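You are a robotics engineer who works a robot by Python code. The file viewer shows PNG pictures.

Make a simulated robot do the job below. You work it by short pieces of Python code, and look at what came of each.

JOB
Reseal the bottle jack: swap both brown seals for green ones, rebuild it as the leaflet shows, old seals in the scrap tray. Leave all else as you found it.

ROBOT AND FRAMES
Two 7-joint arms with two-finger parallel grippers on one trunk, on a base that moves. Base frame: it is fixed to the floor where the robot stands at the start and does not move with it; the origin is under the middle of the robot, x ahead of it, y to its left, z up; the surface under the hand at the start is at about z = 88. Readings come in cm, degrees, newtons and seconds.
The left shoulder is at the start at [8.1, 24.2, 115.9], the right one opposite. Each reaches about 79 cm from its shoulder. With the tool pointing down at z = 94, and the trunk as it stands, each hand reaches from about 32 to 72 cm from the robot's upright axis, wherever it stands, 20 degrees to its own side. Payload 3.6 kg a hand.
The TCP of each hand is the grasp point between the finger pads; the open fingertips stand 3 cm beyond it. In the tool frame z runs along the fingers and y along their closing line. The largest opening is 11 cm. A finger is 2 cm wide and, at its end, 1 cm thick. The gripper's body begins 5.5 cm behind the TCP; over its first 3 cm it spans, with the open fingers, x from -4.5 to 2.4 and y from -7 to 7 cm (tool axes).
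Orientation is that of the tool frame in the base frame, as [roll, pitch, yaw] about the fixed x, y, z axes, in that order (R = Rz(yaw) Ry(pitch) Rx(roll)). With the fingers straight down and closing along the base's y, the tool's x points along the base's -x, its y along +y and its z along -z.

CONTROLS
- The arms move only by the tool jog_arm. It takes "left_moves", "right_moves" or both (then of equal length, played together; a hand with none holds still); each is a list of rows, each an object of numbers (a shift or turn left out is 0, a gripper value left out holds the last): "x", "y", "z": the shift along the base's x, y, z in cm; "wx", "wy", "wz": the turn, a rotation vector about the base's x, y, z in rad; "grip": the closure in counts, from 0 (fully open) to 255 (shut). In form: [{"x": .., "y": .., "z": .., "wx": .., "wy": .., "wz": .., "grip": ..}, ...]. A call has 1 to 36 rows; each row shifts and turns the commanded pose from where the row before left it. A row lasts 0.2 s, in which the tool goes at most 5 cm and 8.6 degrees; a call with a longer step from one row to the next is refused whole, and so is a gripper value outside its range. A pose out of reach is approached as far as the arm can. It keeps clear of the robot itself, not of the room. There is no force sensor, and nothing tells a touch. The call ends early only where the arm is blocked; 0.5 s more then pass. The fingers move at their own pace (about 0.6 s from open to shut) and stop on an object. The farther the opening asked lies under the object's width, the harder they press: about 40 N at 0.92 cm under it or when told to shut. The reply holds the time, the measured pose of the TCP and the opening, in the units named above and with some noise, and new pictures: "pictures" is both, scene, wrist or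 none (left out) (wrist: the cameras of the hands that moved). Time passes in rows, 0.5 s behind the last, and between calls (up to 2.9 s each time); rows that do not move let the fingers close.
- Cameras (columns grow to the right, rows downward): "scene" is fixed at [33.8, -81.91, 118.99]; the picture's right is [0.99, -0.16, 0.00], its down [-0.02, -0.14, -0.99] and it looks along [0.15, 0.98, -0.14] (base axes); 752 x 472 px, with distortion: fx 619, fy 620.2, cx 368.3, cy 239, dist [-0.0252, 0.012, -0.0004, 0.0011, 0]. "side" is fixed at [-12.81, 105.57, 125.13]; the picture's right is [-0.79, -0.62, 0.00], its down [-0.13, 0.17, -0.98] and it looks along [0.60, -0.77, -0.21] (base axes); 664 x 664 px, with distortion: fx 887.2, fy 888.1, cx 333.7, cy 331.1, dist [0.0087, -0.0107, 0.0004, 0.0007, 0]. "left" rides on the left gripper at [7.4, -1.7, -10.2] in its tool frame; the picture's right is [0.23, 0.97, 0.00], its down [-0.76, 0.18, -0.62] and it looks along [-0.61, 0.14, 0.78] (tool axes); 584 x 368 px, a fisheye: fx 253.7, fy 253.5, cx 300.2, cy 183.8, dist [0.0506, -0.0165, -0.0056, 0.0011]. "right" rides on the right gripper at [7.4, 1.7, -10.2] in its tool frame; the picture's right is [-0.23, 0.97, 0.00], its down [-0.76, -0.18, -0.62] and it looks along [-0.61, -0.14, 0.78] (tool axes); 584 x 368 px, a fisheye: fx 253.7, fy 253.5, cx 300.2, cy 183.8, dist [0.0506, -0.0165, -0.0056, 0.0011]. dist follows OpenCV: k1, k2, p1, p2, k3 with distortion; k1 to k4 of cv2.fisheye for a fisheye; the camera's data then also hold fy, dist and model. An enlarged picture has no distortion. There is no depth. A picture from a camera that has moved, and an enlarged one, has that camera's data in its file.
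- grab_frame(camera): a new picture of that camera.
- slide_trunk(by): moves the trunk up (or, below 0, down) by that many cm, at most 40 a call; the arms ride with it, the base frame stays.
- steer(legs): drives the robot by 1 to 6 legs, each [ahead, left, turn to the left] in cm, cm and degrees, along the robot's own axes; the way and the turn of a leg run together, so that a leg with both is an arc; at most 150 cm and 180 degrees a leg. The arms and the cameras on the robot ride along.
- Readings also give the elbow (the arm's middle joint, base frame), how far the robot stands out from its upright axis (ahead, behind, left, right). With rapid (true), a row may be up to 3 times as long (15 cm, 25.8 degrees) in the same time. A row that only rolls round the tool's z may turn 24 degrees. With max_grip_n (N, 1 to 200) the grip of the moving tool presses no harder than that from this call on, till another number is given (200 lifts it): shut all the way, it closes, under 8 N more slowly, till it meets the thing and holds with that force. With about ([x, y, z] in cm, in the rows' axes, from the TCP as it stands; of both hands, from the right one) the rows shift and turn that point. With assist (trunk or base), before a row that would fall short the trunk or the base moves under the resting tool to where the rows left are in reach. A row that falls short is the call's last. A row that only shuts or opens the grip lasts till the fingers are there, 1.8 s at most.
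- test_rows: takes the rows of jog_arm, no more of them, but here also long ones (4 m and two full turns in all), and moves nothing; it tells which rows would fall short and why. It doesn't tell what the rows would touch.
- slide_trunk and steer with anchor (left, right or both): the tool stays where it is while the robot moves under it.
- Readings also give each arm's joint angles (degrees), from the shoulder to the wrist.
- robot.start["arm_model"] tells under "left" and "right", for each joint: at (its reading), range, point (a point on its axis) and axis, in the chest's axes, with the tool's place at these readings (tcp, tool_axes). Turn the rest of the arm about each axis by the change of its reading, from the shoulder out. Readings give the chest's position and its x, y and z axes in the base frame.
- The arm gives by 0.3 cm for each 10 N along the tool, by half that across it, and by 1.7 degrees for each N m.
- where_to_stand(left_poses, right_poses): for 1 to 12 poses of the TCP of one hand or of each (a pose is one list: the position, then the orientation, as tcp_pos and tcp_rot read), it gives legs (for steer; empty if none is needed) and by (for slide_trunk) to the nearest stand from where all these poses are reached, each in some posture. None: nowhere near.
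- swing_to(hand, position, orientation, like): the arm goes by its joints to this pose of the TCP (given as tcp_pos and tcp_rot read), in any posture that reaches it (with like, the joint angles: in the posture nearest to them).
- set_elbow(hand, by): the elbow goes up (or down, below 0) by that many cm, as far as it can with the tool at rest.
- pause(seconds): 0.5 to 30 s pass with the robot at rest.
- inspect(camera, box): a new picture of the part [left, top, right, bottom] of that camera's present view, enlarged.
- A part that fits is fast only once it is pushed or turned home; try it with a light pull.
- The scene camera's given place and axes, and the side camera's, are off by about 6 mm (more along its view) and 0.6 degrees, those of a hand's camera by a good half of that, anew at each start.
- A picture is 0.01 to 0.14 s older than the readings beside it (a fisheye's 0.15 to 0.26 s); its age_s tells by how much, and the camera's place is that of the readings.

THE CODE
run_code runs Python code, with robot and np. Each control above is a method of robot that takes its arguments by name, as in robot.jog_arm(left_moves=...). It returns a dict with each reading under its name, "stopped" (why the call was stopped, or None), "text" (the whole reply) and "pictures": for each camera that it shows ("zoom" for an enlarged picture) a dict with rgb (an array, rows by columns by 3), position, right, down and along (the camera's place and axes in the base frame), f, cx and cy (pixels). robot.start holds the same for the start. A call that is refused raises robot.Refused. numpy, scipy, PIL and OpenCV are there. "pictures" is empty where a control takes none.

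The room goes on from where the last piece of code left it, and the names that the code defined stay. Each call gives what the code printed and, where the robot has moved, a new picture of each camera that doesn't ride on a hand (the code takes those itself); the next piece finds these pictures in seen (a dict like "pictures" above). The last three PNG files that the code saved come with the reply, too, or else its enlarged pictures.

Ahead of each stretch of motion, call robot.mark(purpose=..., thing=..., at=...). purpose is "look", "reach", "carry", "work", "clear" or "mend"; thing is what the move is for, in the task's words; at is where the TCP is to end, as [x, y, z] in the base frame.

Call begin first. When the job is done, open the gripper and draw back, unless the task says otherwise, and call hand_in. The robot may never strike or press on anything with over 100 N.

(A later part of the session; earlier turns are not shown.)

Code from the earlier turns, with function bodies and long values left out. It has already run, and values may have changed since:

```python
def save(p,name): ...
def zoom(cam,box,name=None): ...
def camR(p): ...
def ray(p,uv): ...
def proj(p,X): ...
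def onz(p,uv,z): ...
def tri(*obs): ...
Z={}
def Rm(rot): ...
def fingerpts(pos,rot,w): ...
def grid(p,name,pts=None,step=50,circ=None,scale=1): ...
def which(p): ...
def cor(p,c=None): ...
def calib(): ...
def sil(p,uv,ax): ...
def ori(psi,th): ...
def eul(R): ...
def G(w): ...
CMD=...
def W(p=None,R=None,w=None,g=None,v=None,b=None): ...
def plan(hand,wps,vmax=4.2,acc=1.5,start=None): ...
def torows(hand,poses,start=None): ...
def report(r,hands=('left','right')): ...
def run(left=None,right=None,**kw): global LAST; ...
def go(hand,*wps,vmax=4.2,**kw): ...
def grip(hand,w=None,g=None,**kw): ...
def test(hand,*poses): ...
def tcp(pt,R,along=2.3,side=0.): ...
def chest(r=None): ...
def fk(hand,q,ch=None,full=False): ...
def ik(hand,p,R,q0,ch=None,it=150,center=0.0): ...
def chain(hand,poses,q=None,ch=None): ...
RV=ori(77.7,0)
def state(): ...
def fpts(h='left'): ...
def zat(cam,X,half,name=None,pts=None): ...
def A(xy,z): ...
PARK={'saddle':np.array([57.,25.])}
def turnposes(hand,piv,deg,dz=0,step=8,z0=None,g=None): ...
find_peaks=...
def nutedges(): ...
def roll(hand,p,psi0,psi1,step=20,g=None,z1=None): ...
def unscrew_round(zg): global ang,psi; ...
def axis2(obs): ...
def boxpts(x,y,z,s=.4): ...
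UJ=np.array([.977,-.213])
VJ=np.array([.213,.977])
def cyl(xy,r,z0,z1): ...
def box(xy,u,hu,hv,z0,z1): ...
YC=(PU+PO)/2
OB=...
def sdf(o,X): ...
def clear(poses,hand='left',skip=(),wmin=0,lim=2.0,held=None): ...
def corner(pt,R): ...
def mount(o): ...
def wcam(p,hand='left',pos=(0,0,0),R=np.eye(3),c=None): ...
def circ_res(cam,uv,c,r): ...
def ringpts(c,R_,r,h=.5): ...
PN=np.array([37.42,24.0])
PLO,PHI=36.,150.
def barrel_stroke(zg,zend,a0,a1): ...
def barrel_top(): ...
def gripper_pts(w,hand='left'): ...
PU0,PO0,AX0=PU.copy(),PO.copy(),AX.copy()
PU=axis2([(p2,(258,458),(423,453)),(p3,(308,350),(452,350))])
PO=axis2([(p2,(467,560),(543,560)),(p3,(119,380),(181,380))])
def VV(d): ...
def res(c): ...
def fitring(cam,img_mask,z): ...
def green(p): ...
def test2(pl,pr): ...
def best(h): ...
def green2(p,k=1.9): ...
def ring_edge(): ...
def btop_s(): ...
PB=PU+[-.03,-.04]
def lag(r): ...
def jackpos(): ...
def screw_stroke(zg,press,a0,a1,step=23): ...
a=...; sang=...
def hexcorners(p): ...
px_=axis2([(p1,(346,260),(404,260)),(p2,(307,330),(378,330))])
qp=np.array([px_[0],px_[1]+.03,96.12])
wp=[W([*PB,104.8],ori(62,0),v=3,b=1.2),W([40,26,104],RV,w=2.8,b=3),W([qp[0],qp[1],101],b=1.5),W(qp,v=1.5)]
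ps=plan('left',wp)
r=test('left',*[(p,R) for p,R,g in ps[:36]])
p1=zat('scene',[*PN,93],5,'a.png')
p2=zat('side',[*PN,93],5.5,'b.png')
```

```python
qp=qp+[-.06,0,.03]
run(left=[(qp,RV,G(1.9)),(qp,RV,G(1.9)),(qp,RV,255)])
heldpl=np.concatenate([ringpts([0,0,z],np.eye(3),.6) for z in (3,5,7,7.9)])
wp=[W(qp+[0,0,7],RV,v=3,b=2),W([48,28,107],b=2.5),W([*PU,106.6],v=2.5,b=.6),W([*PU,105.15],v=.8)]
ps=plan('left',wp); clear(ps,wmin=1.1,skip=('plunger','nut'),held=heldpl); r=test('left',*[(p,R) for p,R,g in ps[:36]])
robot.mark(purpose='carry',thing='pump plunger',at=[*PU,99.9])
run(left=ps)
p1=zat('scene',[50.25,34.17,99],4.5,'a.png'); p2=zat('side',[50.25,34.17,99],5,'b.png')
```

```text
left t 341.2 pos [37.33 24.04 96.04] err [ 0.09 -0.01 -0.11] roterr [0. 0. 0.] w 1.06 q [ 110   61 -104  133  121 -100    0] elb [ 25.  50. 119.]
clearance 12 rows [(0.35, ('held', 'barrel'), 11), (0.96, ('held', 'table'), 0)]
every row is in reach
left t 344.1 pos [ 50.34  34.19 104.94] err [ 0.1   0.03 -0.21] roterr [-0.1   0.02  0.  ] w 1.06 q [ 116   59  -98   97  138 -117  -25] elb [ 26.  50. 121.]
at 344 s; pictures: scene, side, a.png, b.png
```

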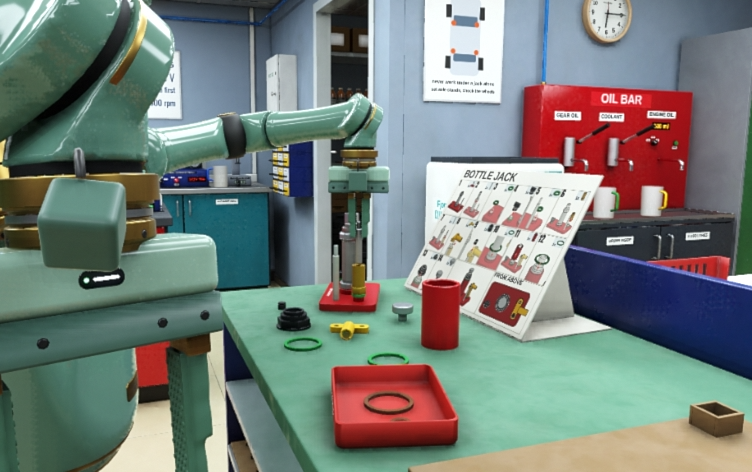

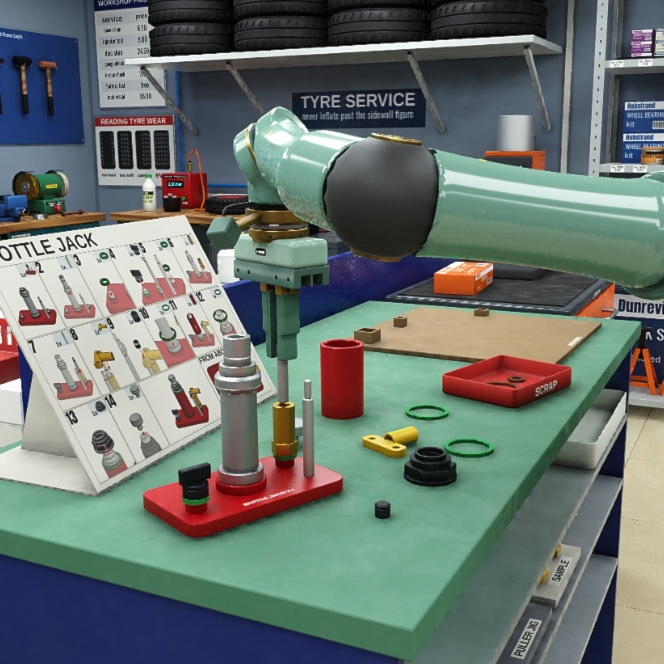

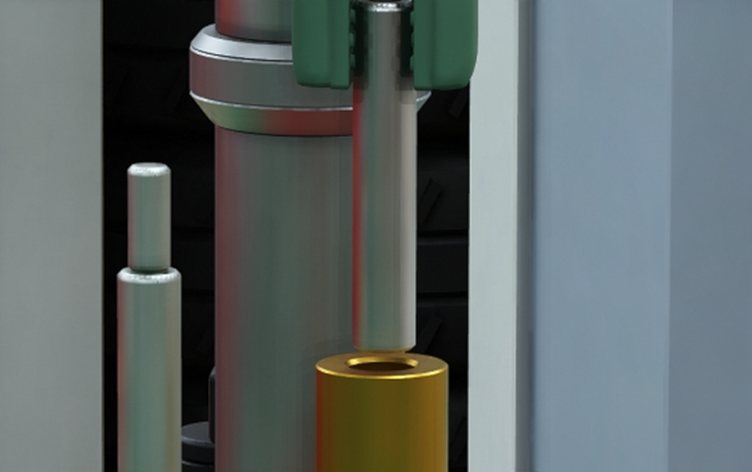

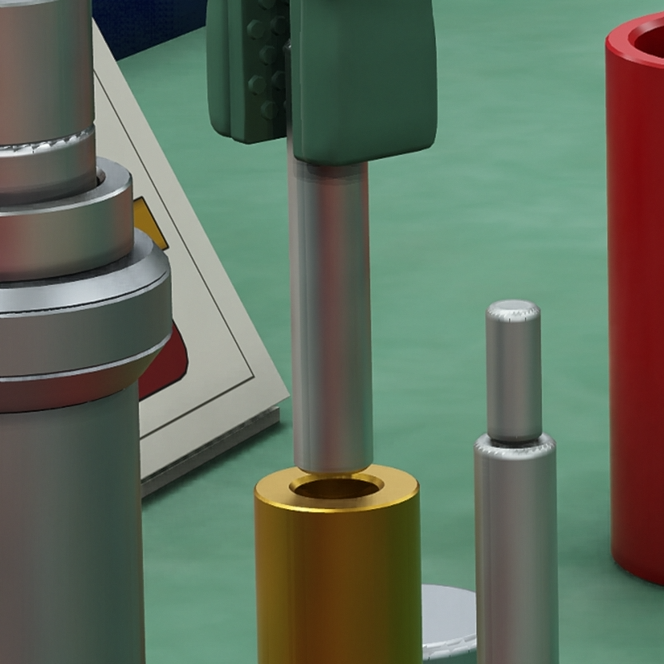

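```python
PP=PU+[-.045,-.01]
r=go('left',W([*PP,104.3],v=.3))
if r['left_tcp_pos'][2]<104.4:
    r=go('left',W([*PP,100.4],v=1.2,b=.2),W([*PP,99.65],v=.3))
p1=zat('scene',[50.25,34.17,99],4.5,'a.png'); p2=zat('side',[50.25,34.17,99],5,'b.png')
```

```text
left t 345.1 pos [ 50.29  34.21 104.24] err [ 0.09  0.06 -0.06] roterr [-0.1   0.02  0.  ] w 1.06 q [ 114   60  -98   98  137 -116  -26] elb [ 26.  49. 121.]
left t 346.6 pos [50.28 34.15 99.84] err [0.08 0.   0.19] roterr [0. 0. 0.] w 1.06 q [ 112   60 -101   99  131 -108  -29] elb [ 26.  50. 119.]
at 347 s; pictures: scene, side, a.png, b.png
```

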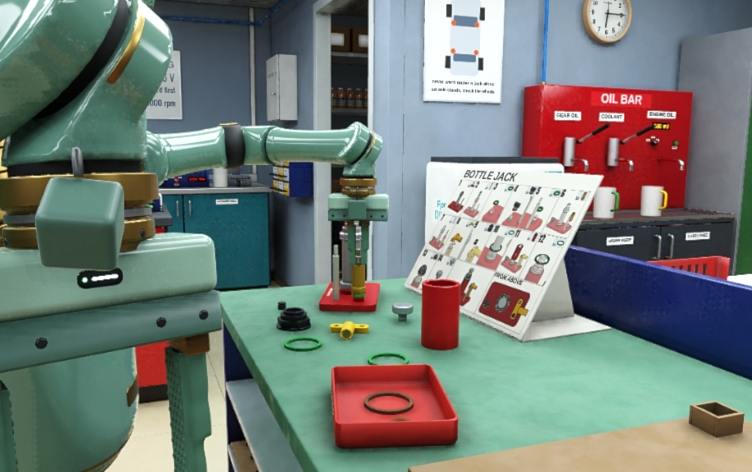

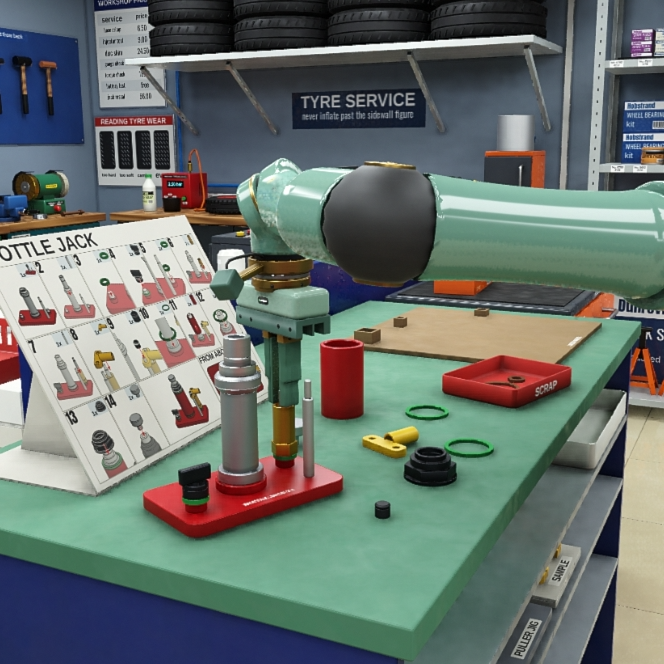

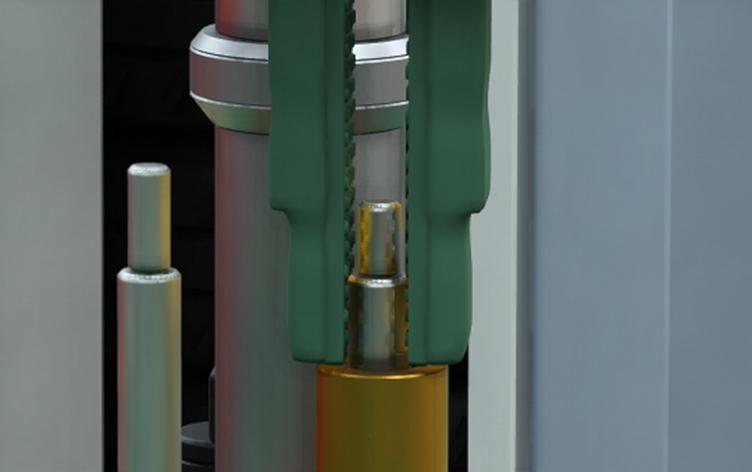

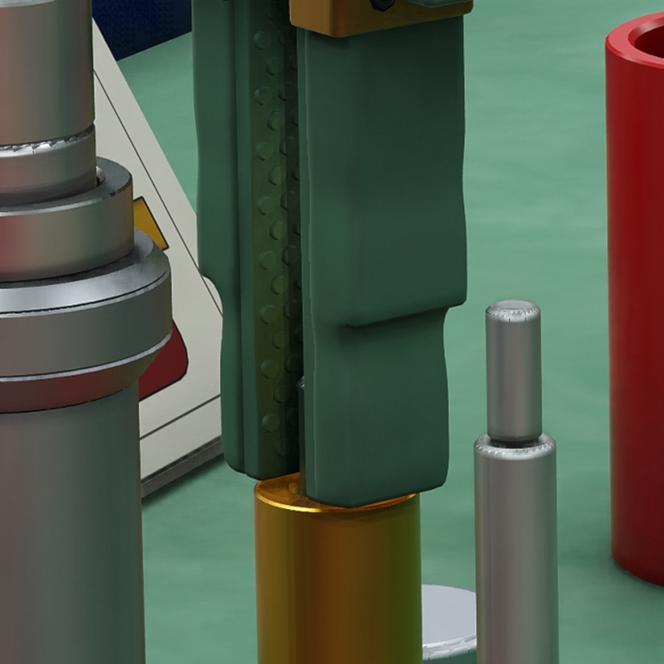

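```python
def pl_top():
    p=zat('scene',[50.25,34.17,99],4.5); x=np.asarray(p['rgb']).astype(float)[150:300,368:392].mean(1).sum(1); g=np.abs(np.diff(x)); pk,_=find_peaks(g,height=18,distance=4); return [int(i+150) for i in pk],p
robot.mark(purpose='work',thing='pump plunger',at=[*PU,99.9])
go('left',W([*PP,99.3],v=.3)); print(pl_top()[0])
go('left',W([*PP,100.15],v=.4)); e,p1=pl_top(); print(e); save(p1,'a.png')
```

```text
left t 347.1 pos [50.28 34.13 99.84] err [ 0.08 -0.02  0.54] roterr [ 0.1  -0.02  0.  ] w 1.06 q [ 112   60 -101   99  131 -108  -29] elb [ 26.  50. 119.]
[198, 202, 206, 211, 273, 279, 287]
left t 348.0 pos [ 50.43  34.23 100.11] err [ 0.23  0.08 -0.04] roterr [-0.1   0.02  0.  ] w 1.06 q [ 113   60 -101   99  131 -108  -29] elb [ 26.  50. 119.]
[187, 191, 199, 262, 267, 275]
at 348 s; pictures: scene, side, a.png
```

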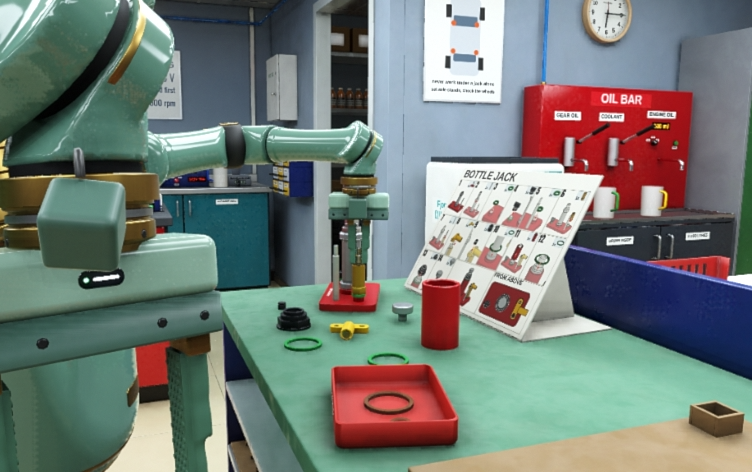

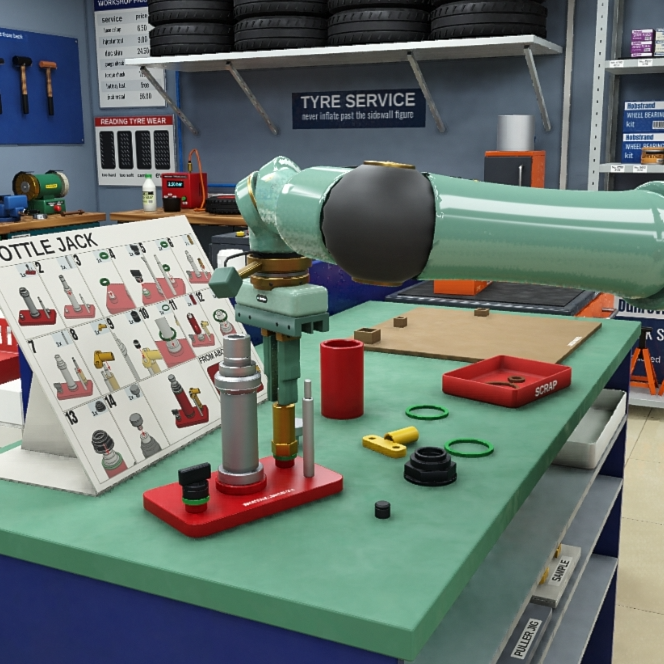

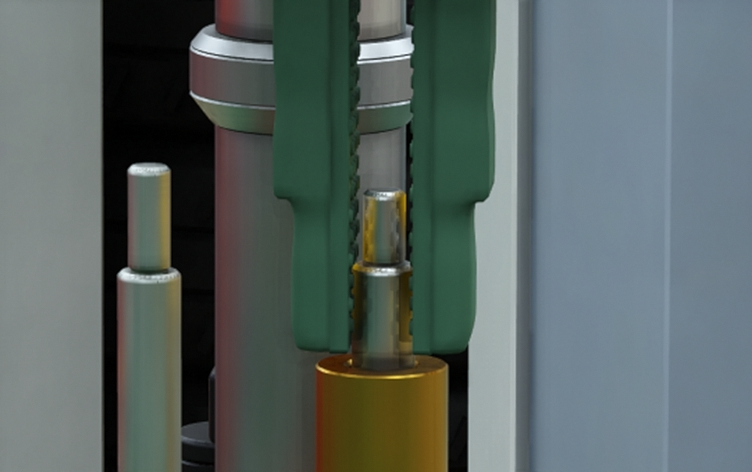

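```python
go('left',W([*PP,99.85],v=.3))
robot.mark(purpose='clear',thing='pump plunger',at=[*PU,104])
grip('left',w=2.8)
print(pl_top()[0])
p1=zat('scene',[*PARK['yoke'],89],3.6,'a.png'); p2=zat('side',[*PARK['yoke'],89],5,'b.png'); p3=zat('scene',[50.25,34.17,99],4.5,'c.png')
```

```text
left t 348.8 pos [50.22 34.12 99.72] err [ 0.02 -0.03 -0.13] roterr [-0.1   0.02  0.  ] w 1.06 q [ 112   60 -101   99  131 -108  -29] elb [ 26.  50. 119.]
left t 349.4 pos [50.26 34.13 99.69] err [ 0.06 -0.02 -0.16] roterr [-0.1   0.02  0.  ] w 2.76 q [ 112   60 -101   99  131 -108  -29] elb [ 26.  50. 119.]
[201, 205, 210, 272, 277, 286]
at 349 s; pictures: scene, side, a.png, b.png, c.png
```

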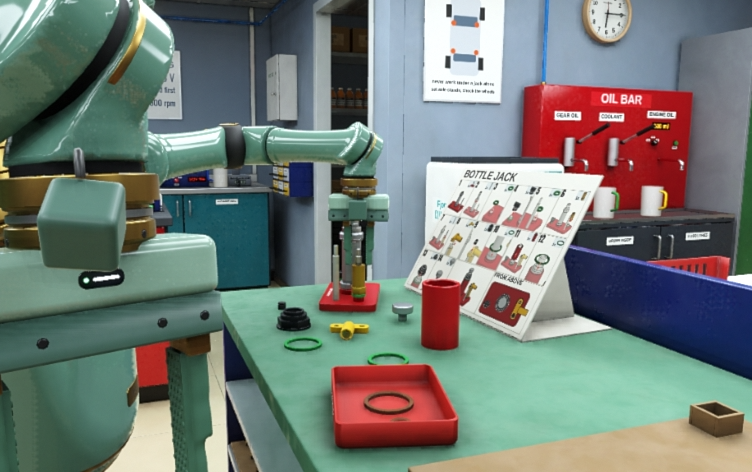

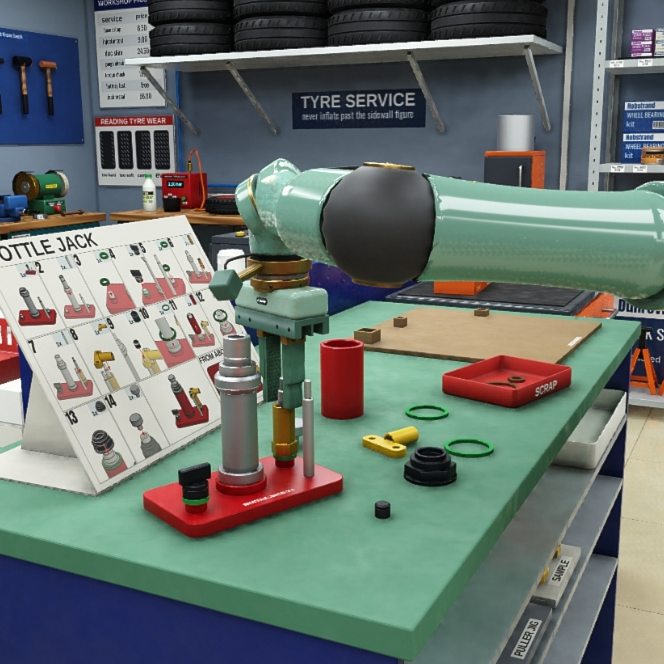

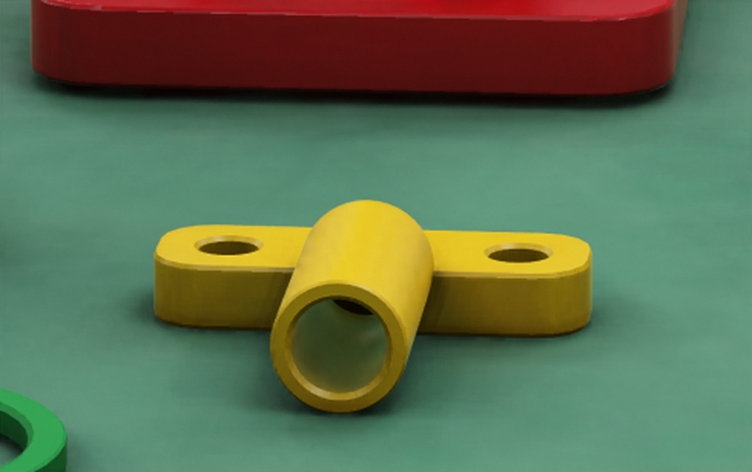

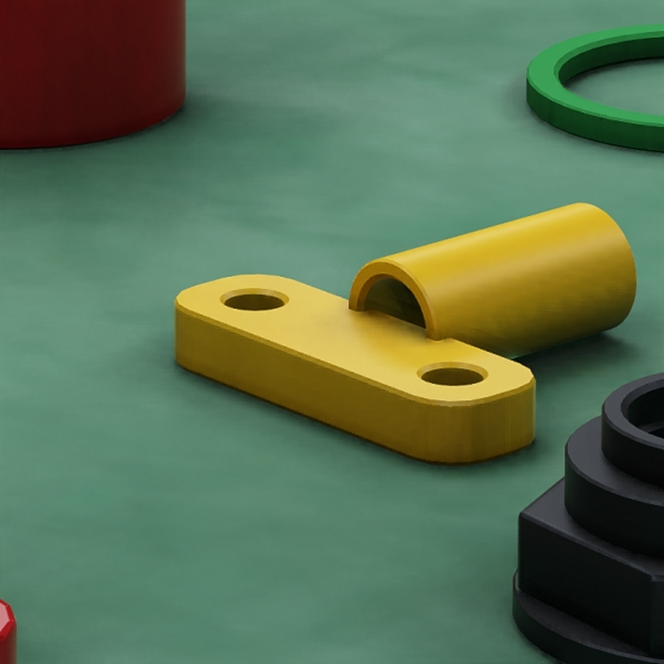

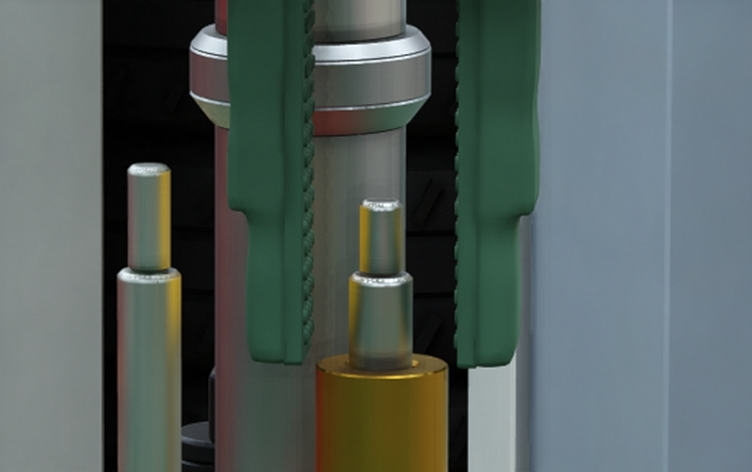

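```python
h1=tri((cor(p1),(228,246)),(cor(p2),(452,373))); h2=tri((cor(p1),(519,254)),(cor(p2),(254,299))); print(h1,h2,np.degrees(np.arctan2(*(h2[0]-h1[0])[1::-1])))
yc=(h1[0]+h2[0])/2
def onplane(p,uv,P0,n):
    o,d=ray(cor(p),uv); return o+d*((P0-o)@n)/(d@n)
n3=np.array([*VJ,0]); Y=Z['s_yoke']
yc0=(onplane(Y,(265,219),np.array([*YC,0]),n3)+onplane(Y,(496,223),np.array([*YC,0]),n3))/2
for L in (3.9,4.3):
    print(L,'mounted',onplane(Y,(354,286),yc0-n3*L,n3)-yc0,'table',onplane(p1,(340,348),yc-n3*L,n3)-yc)
print('tube rear top mounted',onplane(Y,(374,181),yc0-n3*.5,n3)-yc0,'table',onplane(p1,(366,200),yc-n3*.5,n3)-yc)
u3=np.array([*UJ,0])
print('table side: rear top',onplane(p2,(378,258),yc,u3)-yc,'front top',onplane(p2,(580,203),yc,u3)-yc)
print('mounted side: rear top',onplane(Z['d_pump'],(345,52),yc0,u3)-yc0,'front top',onplane(Z['d_pump'],(500,42),yc0,u3)-yc0, yc0)
```

```text
(array([44.51, 20.27, 88.93]), [0.03, 0.03]) (array([48.84, 19.28, 88.91]), [0.02, 0.02]) -12.790527666586753
3.9 mounted [-0.95 -3.78 -0.57] table [-0.98 -3.78 -0.35]
4.3 mounted [-1.   -4.18 -0.49] table [-1.03 -4.18 -0.23]
tube rear top mounted [-0.18 -0.47  0.85] table [-0.19 -0.47  0.9 ]
table side: rear top [-0.11 -0.5   1.13] front top [-1.01 -4.64  1.08]
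mounted side: rear top [-0.21 -0.96  0.99] front top [-1.09 -4.98  0.48] [48.07 34.64 99.36]
at 349 s; pictures: none, as the robot has not moved
```

```python
CMD['left']['p']=CMD['left']['p']+np.array([.05,0,-.11])
OB['plunger']=[cyl(PU,.6,92,99.75)]; OB['yoke']=[box(yc[:2],UJ,3.35,.9,88,89),box(yc[:2]-VJ*2.5,UJ,1,2.4,88,90)]
RYp=ori(77.3,-3); qy=np.array([yc[0],yc[1],88.5])-RYp[:,2]*2.7
wp=[W([*PP,104.5],RV,v=2.5,b=1.2),W([47.5,23,101],RYp,w=7.9,b=3),W(qy+[0,0,4],b=1.5),W(qy,v=1.5)]
ps=plan('left',wp); clear(ps); r=test('left',*[(p,R) for p,R,g in ps[:36]])
robot.mark(purpose='reach',thing='pump lever',at=list(qy))
run(left=ps)
p1=zat('scene',[*PARK['yoke'],89],3.6,'a.png'); p2=zat('side',[*PARK['yoke'],89],5,'b.png'); p3=zoom('left',[190,60,410,260],'c.png')
```

```text
clearance 11 rows [(0.15, ('finger', 'table'), 10), (0.59, ('finger', 'yoke'), 9), (0.79, ('finger', 'plunger'), 0.5), (1.09, ('finger', 'post'), 0), (1.13, ('finger', 'barrel'), 0), (1.49, ('finger', 'nut'), 10)]
every row is in reach
left t 352.1 pos [46.54 19.83 91.23] err [-0.17 -0.08  0.03] roterr [ 0.12  0.08 -0.01] w 7.89 q [ 101   47 -102  110  116  -92  -12] elb [ 31.  45. 116.]
at 352 s; pictures: scene, side, a.png, b.png, c.png
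```

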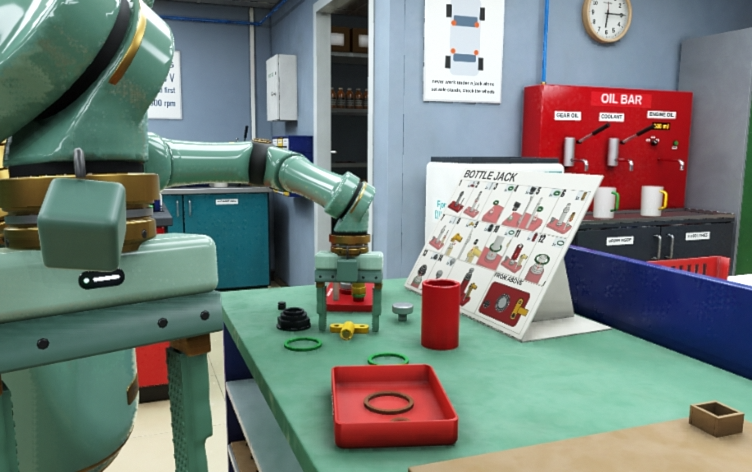

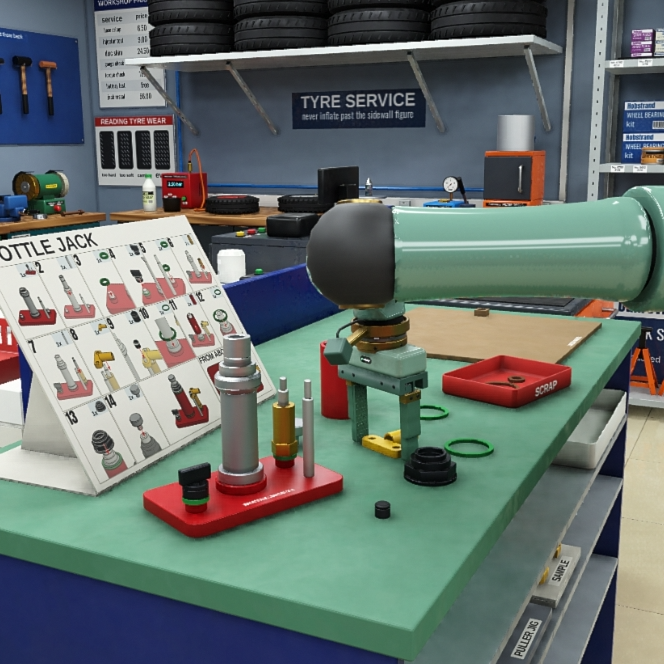

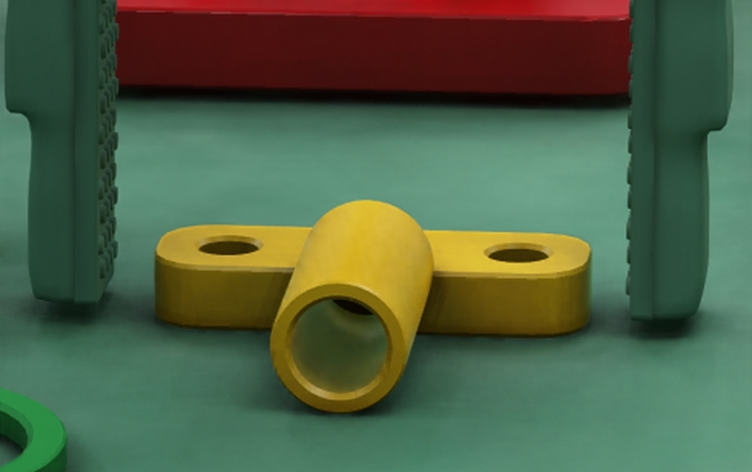

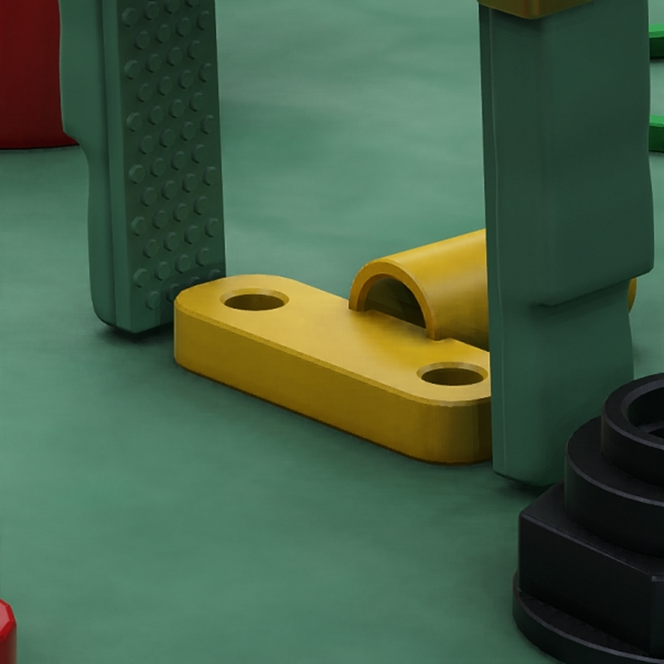

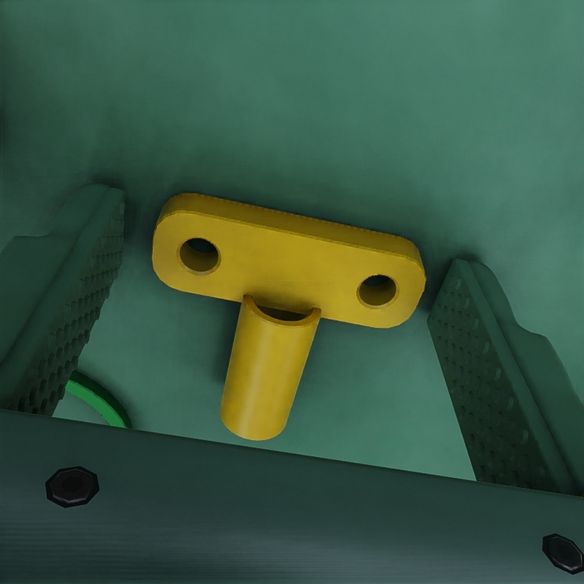

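```python
qy=qy+[.07,0,0]
run(left=[(qy,RYp,G(7.2)),(qy,RYp,255)])
YC=(PU+PO)/2; print(YC)
tgt=np.array([*YC,0])+VV(-.12)
wp=[W(qy+[0,0,6],RYp,v=3,b=2.5),W([47.3,28,105],RV,b=2.5),W(tgt+[0,0,105.2],v=2.5,b=.5),W(tgt+[0,0,104.0],v=.8)]
ps=plan('left',wp); clear(ps,wmin=6.5,skip=('yoke',),held=np.concatenate([boxpts((-.9,.9),(-3.3,3.3),(2.2,3.35)),boxpts((-4.5,-.5),(-1,1),(1.4,3.7))])); r=test('left',*[(p,R) for p,R,g in ps[:36]])
robot.mark(purpose='carry',thing='pump lever',at=list(tgt+[0,0,101.6]))
run(left=ps)
p1=zat('scene',[48.08,34.64,100],4.5,'a.png'); p2=zat('side',[48.08,34.64,100],5,'b.png'); p3=zoom('left',[190,60,410,260],'c.png')
```

```text
left t 353.4 pos [46.82 19.94 91.21] err [0.04 0.03 0.01] roterr [ 0.12  0.08 -0.01] w 6.56 q [ 101   46 -102  110  116  -92  -12] elb [ 32.  45. 116.]
[48.09 34.63]
clearance 11 rows [(0.25, ('held', 'post'), 10), (0.5, ('held', 'table'), 0), (0.88, ('finger', 'post'), 10), (0.9, ('held', 'plunger'), 10), (1.12, ('finger', 'table'), 0), (1.33, ('finger', 'plunger'), 10)]
every row is in reach
left t 356.2 pos [ 48.19  34.62 104.02] err [0.12 0.11 0.02] roterr [-0.04 -0.2  -0.2 ] w 6.56 q [ 117   63  -99  103  137 -116  -24] elb [ 24.  51. 121.]
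at 356 s; pictures: scene, side, a.png, b.png, c.png
```

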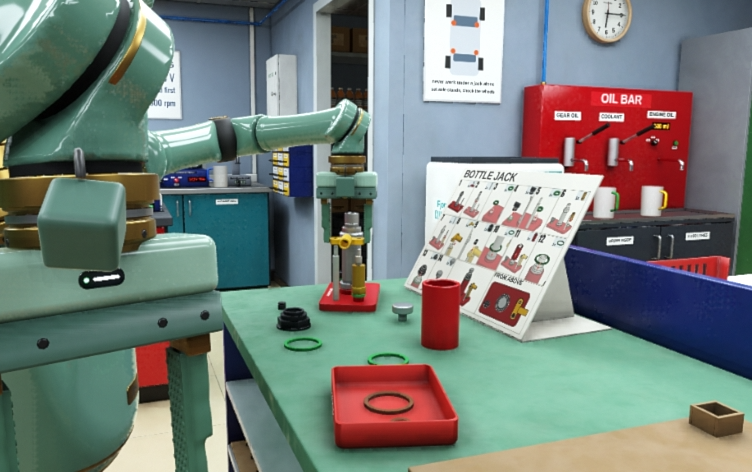

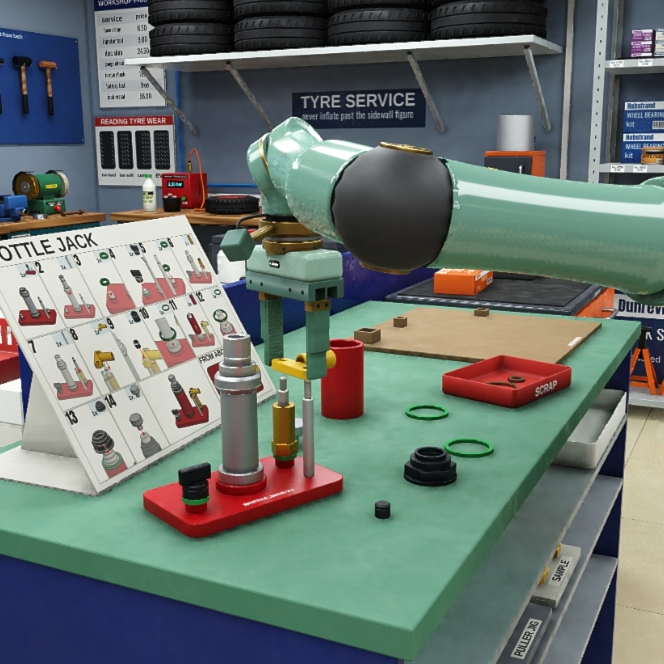

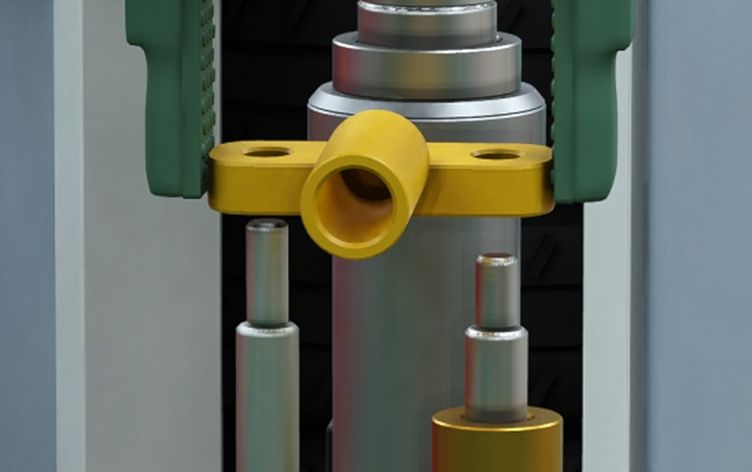

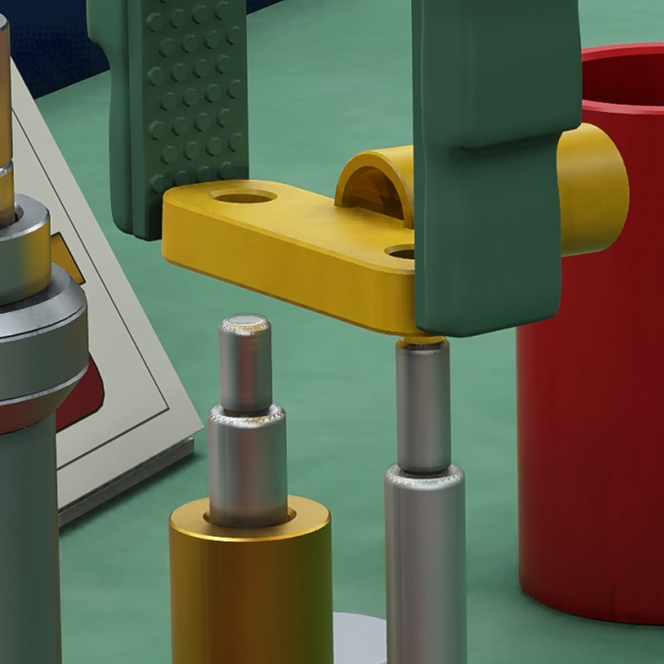

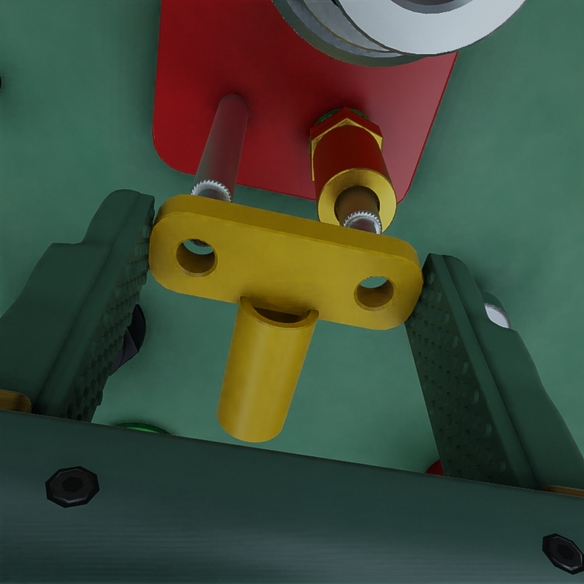

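```python
tgt=tgt+[-.02,-.02,0]
robot.mark(purpose='work',thing='pump lever',at=list(tgt+[0,0,101.6]))
r=go('left',W(tgt+[0,0,102.6],v=.4))
if r['left_tcp_pos'][2]<102.8: r=go('left',W(tgt+[0,0,101.05],v=.4))
p1=zat('scene',[*((PU0+PO0)/2),99],4.5,'a.png'); p2=zat('side',[48.08,34.64,100],5,'b.png')
```

```text
left t 357.4 pos [ 48.04  34.47 102.55] err [-0.01 -0.02 -0.05] roterr [-0.04 -0.2  -0.2 ] w 6.56 q [ 115   64  -99  104  135 -114  -25] elb [ 24.  51. 120.]
left t 358.5 pos [ 48.16  34.51 101.57] err [0.11 0.02 0.52] roterr [ 0.05 -0.22 -0.2 ] w 6.56 q [ 113   64  -99  104  133 -112  -26] elb [ 24.  51. 119.]
at 358 s; pictures: scene, side, a.png, b.png
```

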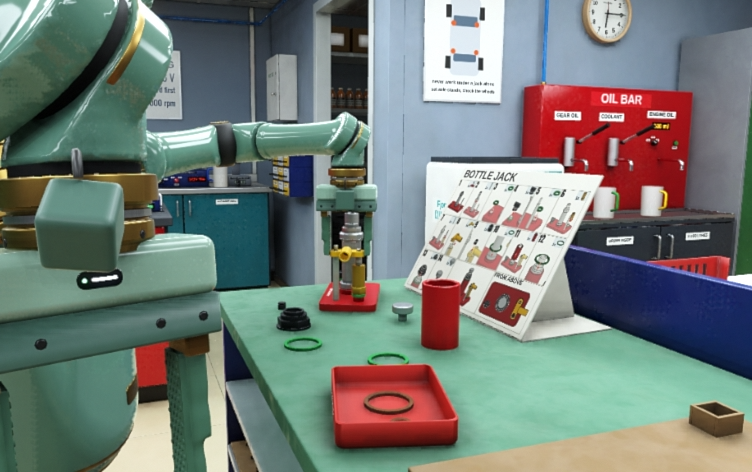

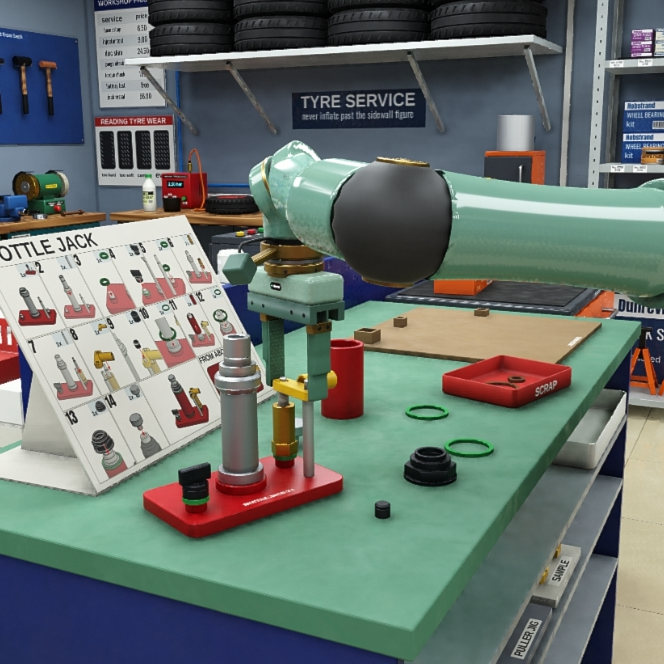

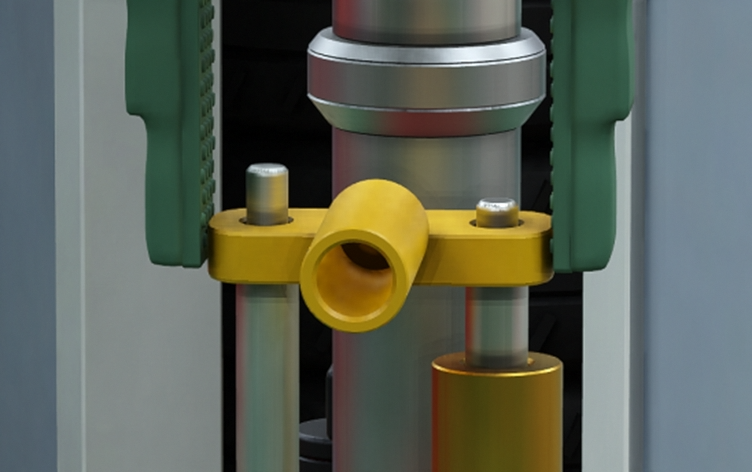

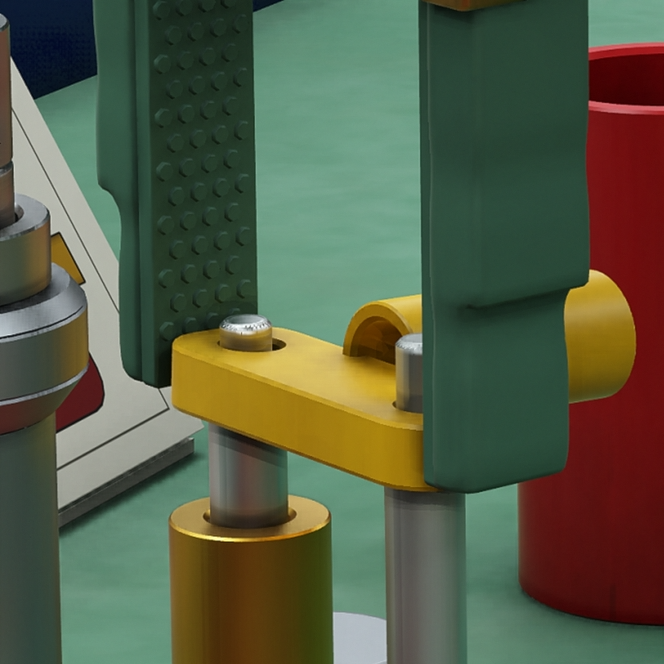

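```python
go('left',W(tgt+[0,0,100.8],v=.3))
go('left',W(tgt+[0,0,101.78],v=.4))
p1=zat('scene',[*((PU0+PO0)/2),99],4.5,'a.png')
```

```text
left t 358.8 pos [ 48.15  34.5  101.54] err [0.1  0.01 0.74] roterr [ 0.15 -0.24 -0.2 ] w 6.56 q [ 113   64  -99  104  133 -112  -26] elb [ 24.  51. 119.]
left t 359.9 pos [ 48.13  34.53 101.71] err [ 0.08  0.04 -0.07] roterr [-0.06 -0.29 -0.1 ] w 6.56 q [ 114   64  -99  104  134 -112  -26] elb [ 24.  51. 119.]
at 360 s; pictures: scene, side, a.png
```

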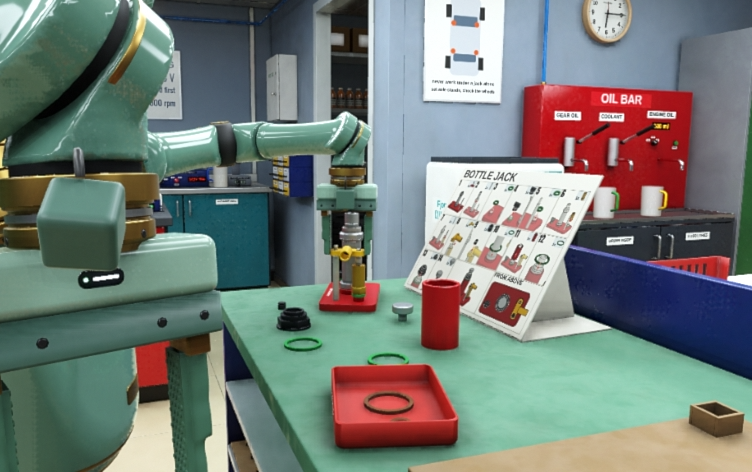

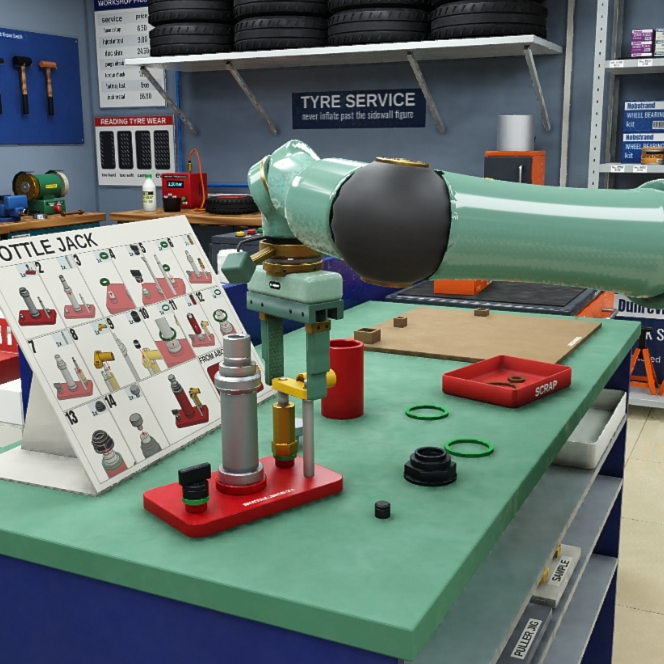

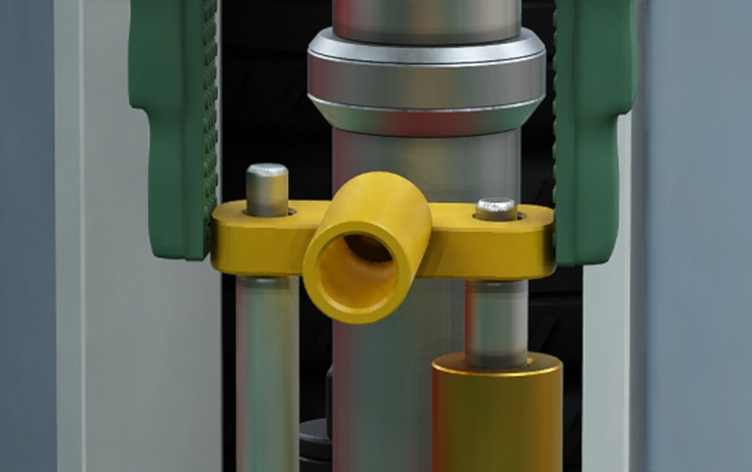

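```python
go('left',W(tgt+[-.03,0,101.5],v=.3))
robot.mark(purpose='clear',thing='pump lever',at=list(tgt+[0,0,106]))
grip('left',w=7.6)
p1=zat('scene',[*PARK['cap'],89],3.6,'a.png'); p2=zat('side',[*PARK['cap'],89],4,'b.png'); p3=zat('scene',[*((PU0+PO0)/2),99],4.5,'c.png')
```

```text
left t 360.2 pos [ 48.02  34.49 101.62] err [0.   0.   0.12] roterr [-0.06 -0.29 -0.1 ] w 6.56 q [ 114   64  -99  104  133 -112  -26] elb [ 24.  51. 120.]
left t 360.8 pos [ 47.99  34.66 101.5 ] err [-0.03  0.17  0.  ] roterr [-0.04 -0.2  -0.1 ] w 7.64 q [ 113   64  -99  104  133 -112  -26] elb [ 24.  51. 120.]
at 361 s; pictures: scene, side, a.png, b.png, c.png
```

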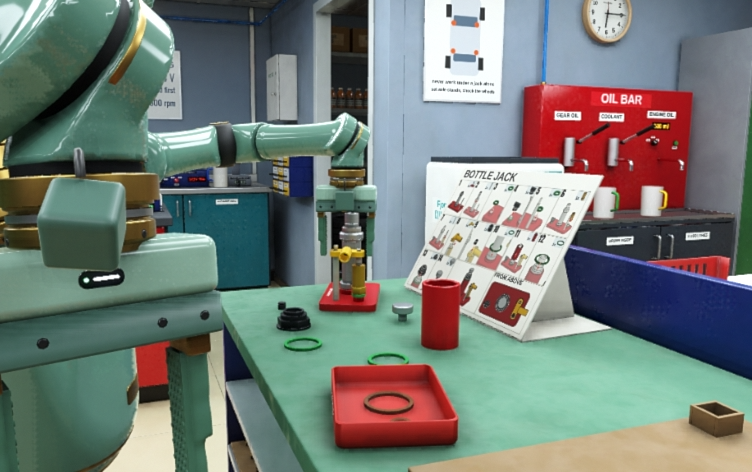

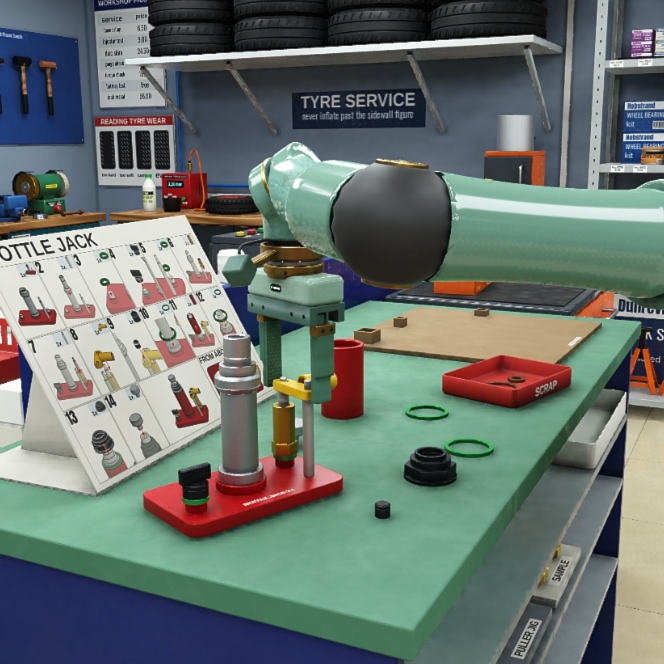

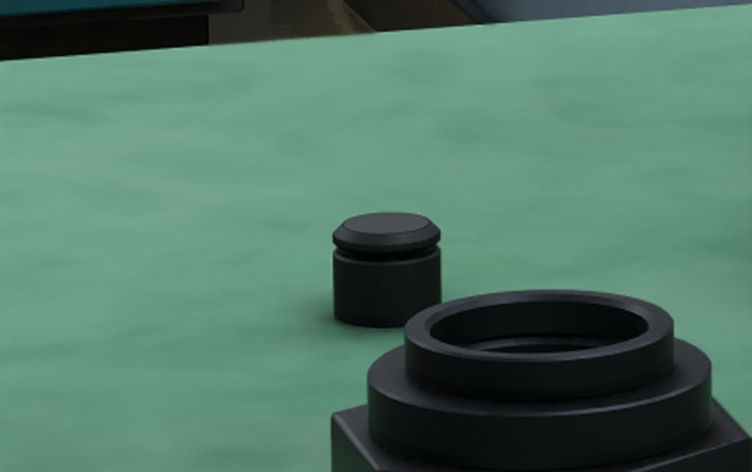

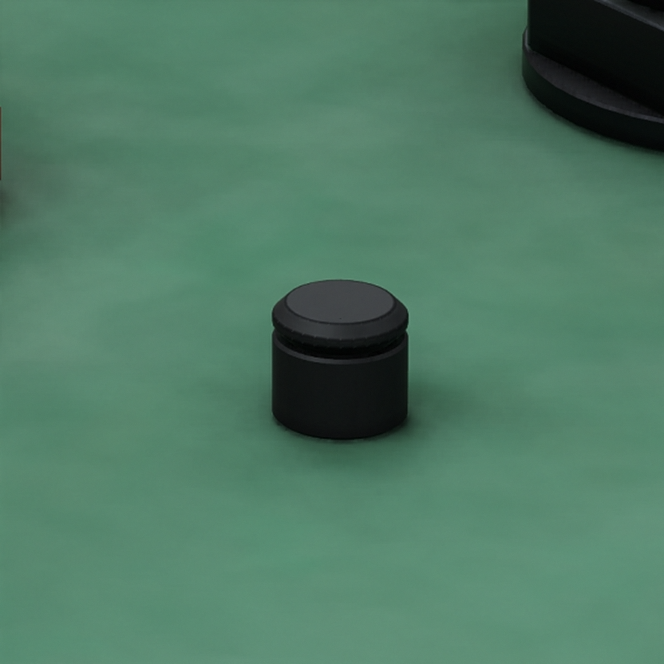

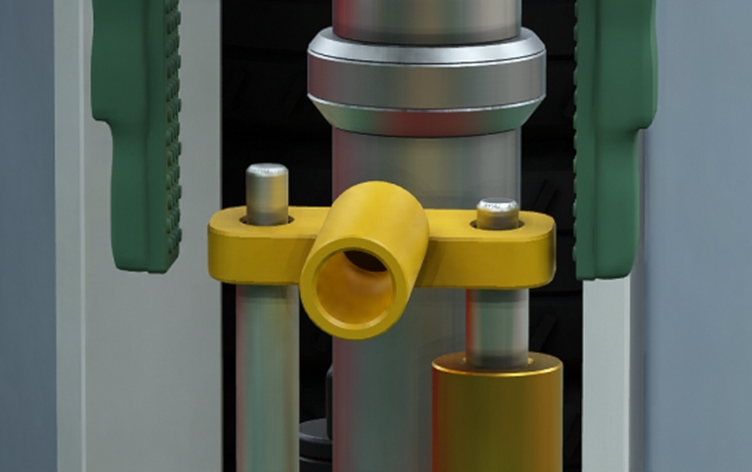

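```python
cp_=tri((cor(p1),(387,223)),(cor(p2),(340,301))); print(cp_)
OB['yoke']=[box(YC,UJ,3.35,.9,98.25,99.4),box(YC-VJ*2.5,UJ,1,2.0,97.6,99.95)]; OB['cap']=[cyl(cp_[0][:2],.8,88,89.3)]
RCp=ori(10,0); qc=np.array([cp_[0][0]-.03,cp_[0][1],91.42])
wp=[W(tgt+[0,0,105.5],RV,v=2.5,b=1.2),W([38.5,35.5,104],ori(40,0),w=3.0,b=3),W(qc+[0,0,5],RCp,b=2),W(qc,v=1.5)]
ps=plan('left',wp); clear(ps); r=test('left',*[(p,R) for p,R,g in ps[:36]])
robot.mark(purpose='reach',thing='post cap',at=list(qc))
run(left=ps)
p1=zat('scene',[*PARK['cap'],89.5],3.6,'a.png'); p2=zat('side',[*PARK['cap'],89.5],4,'b.png'); p3=zoom('left',[220,110,380,250],'c.png')
```

```text
(array([35.56, 35.88, 89.35]), [0.01, 0.01])
clearance 16 rows [(0.41, ('finger', 'yoke'), 0), (0.42, ('finger', 'table'), 15), (0.71, ('finger', 'cap'), 15), (0.96, ('finger', 'plunger'), 0), (1.23, ('finger', 'post'), 0)]
every row is in reach
left t 364.5 pos [35.73 35.91 91.52] err [0.2  0.03 0.1 ] roterr [-0.17  0.38  0.3 ] w 3.04 q [ 98  84 -99 131 113 -98 -92] elb [ 14.  55. 115.]
at 364 s; pictures: scene, side, a.png, b.png, c.png
```

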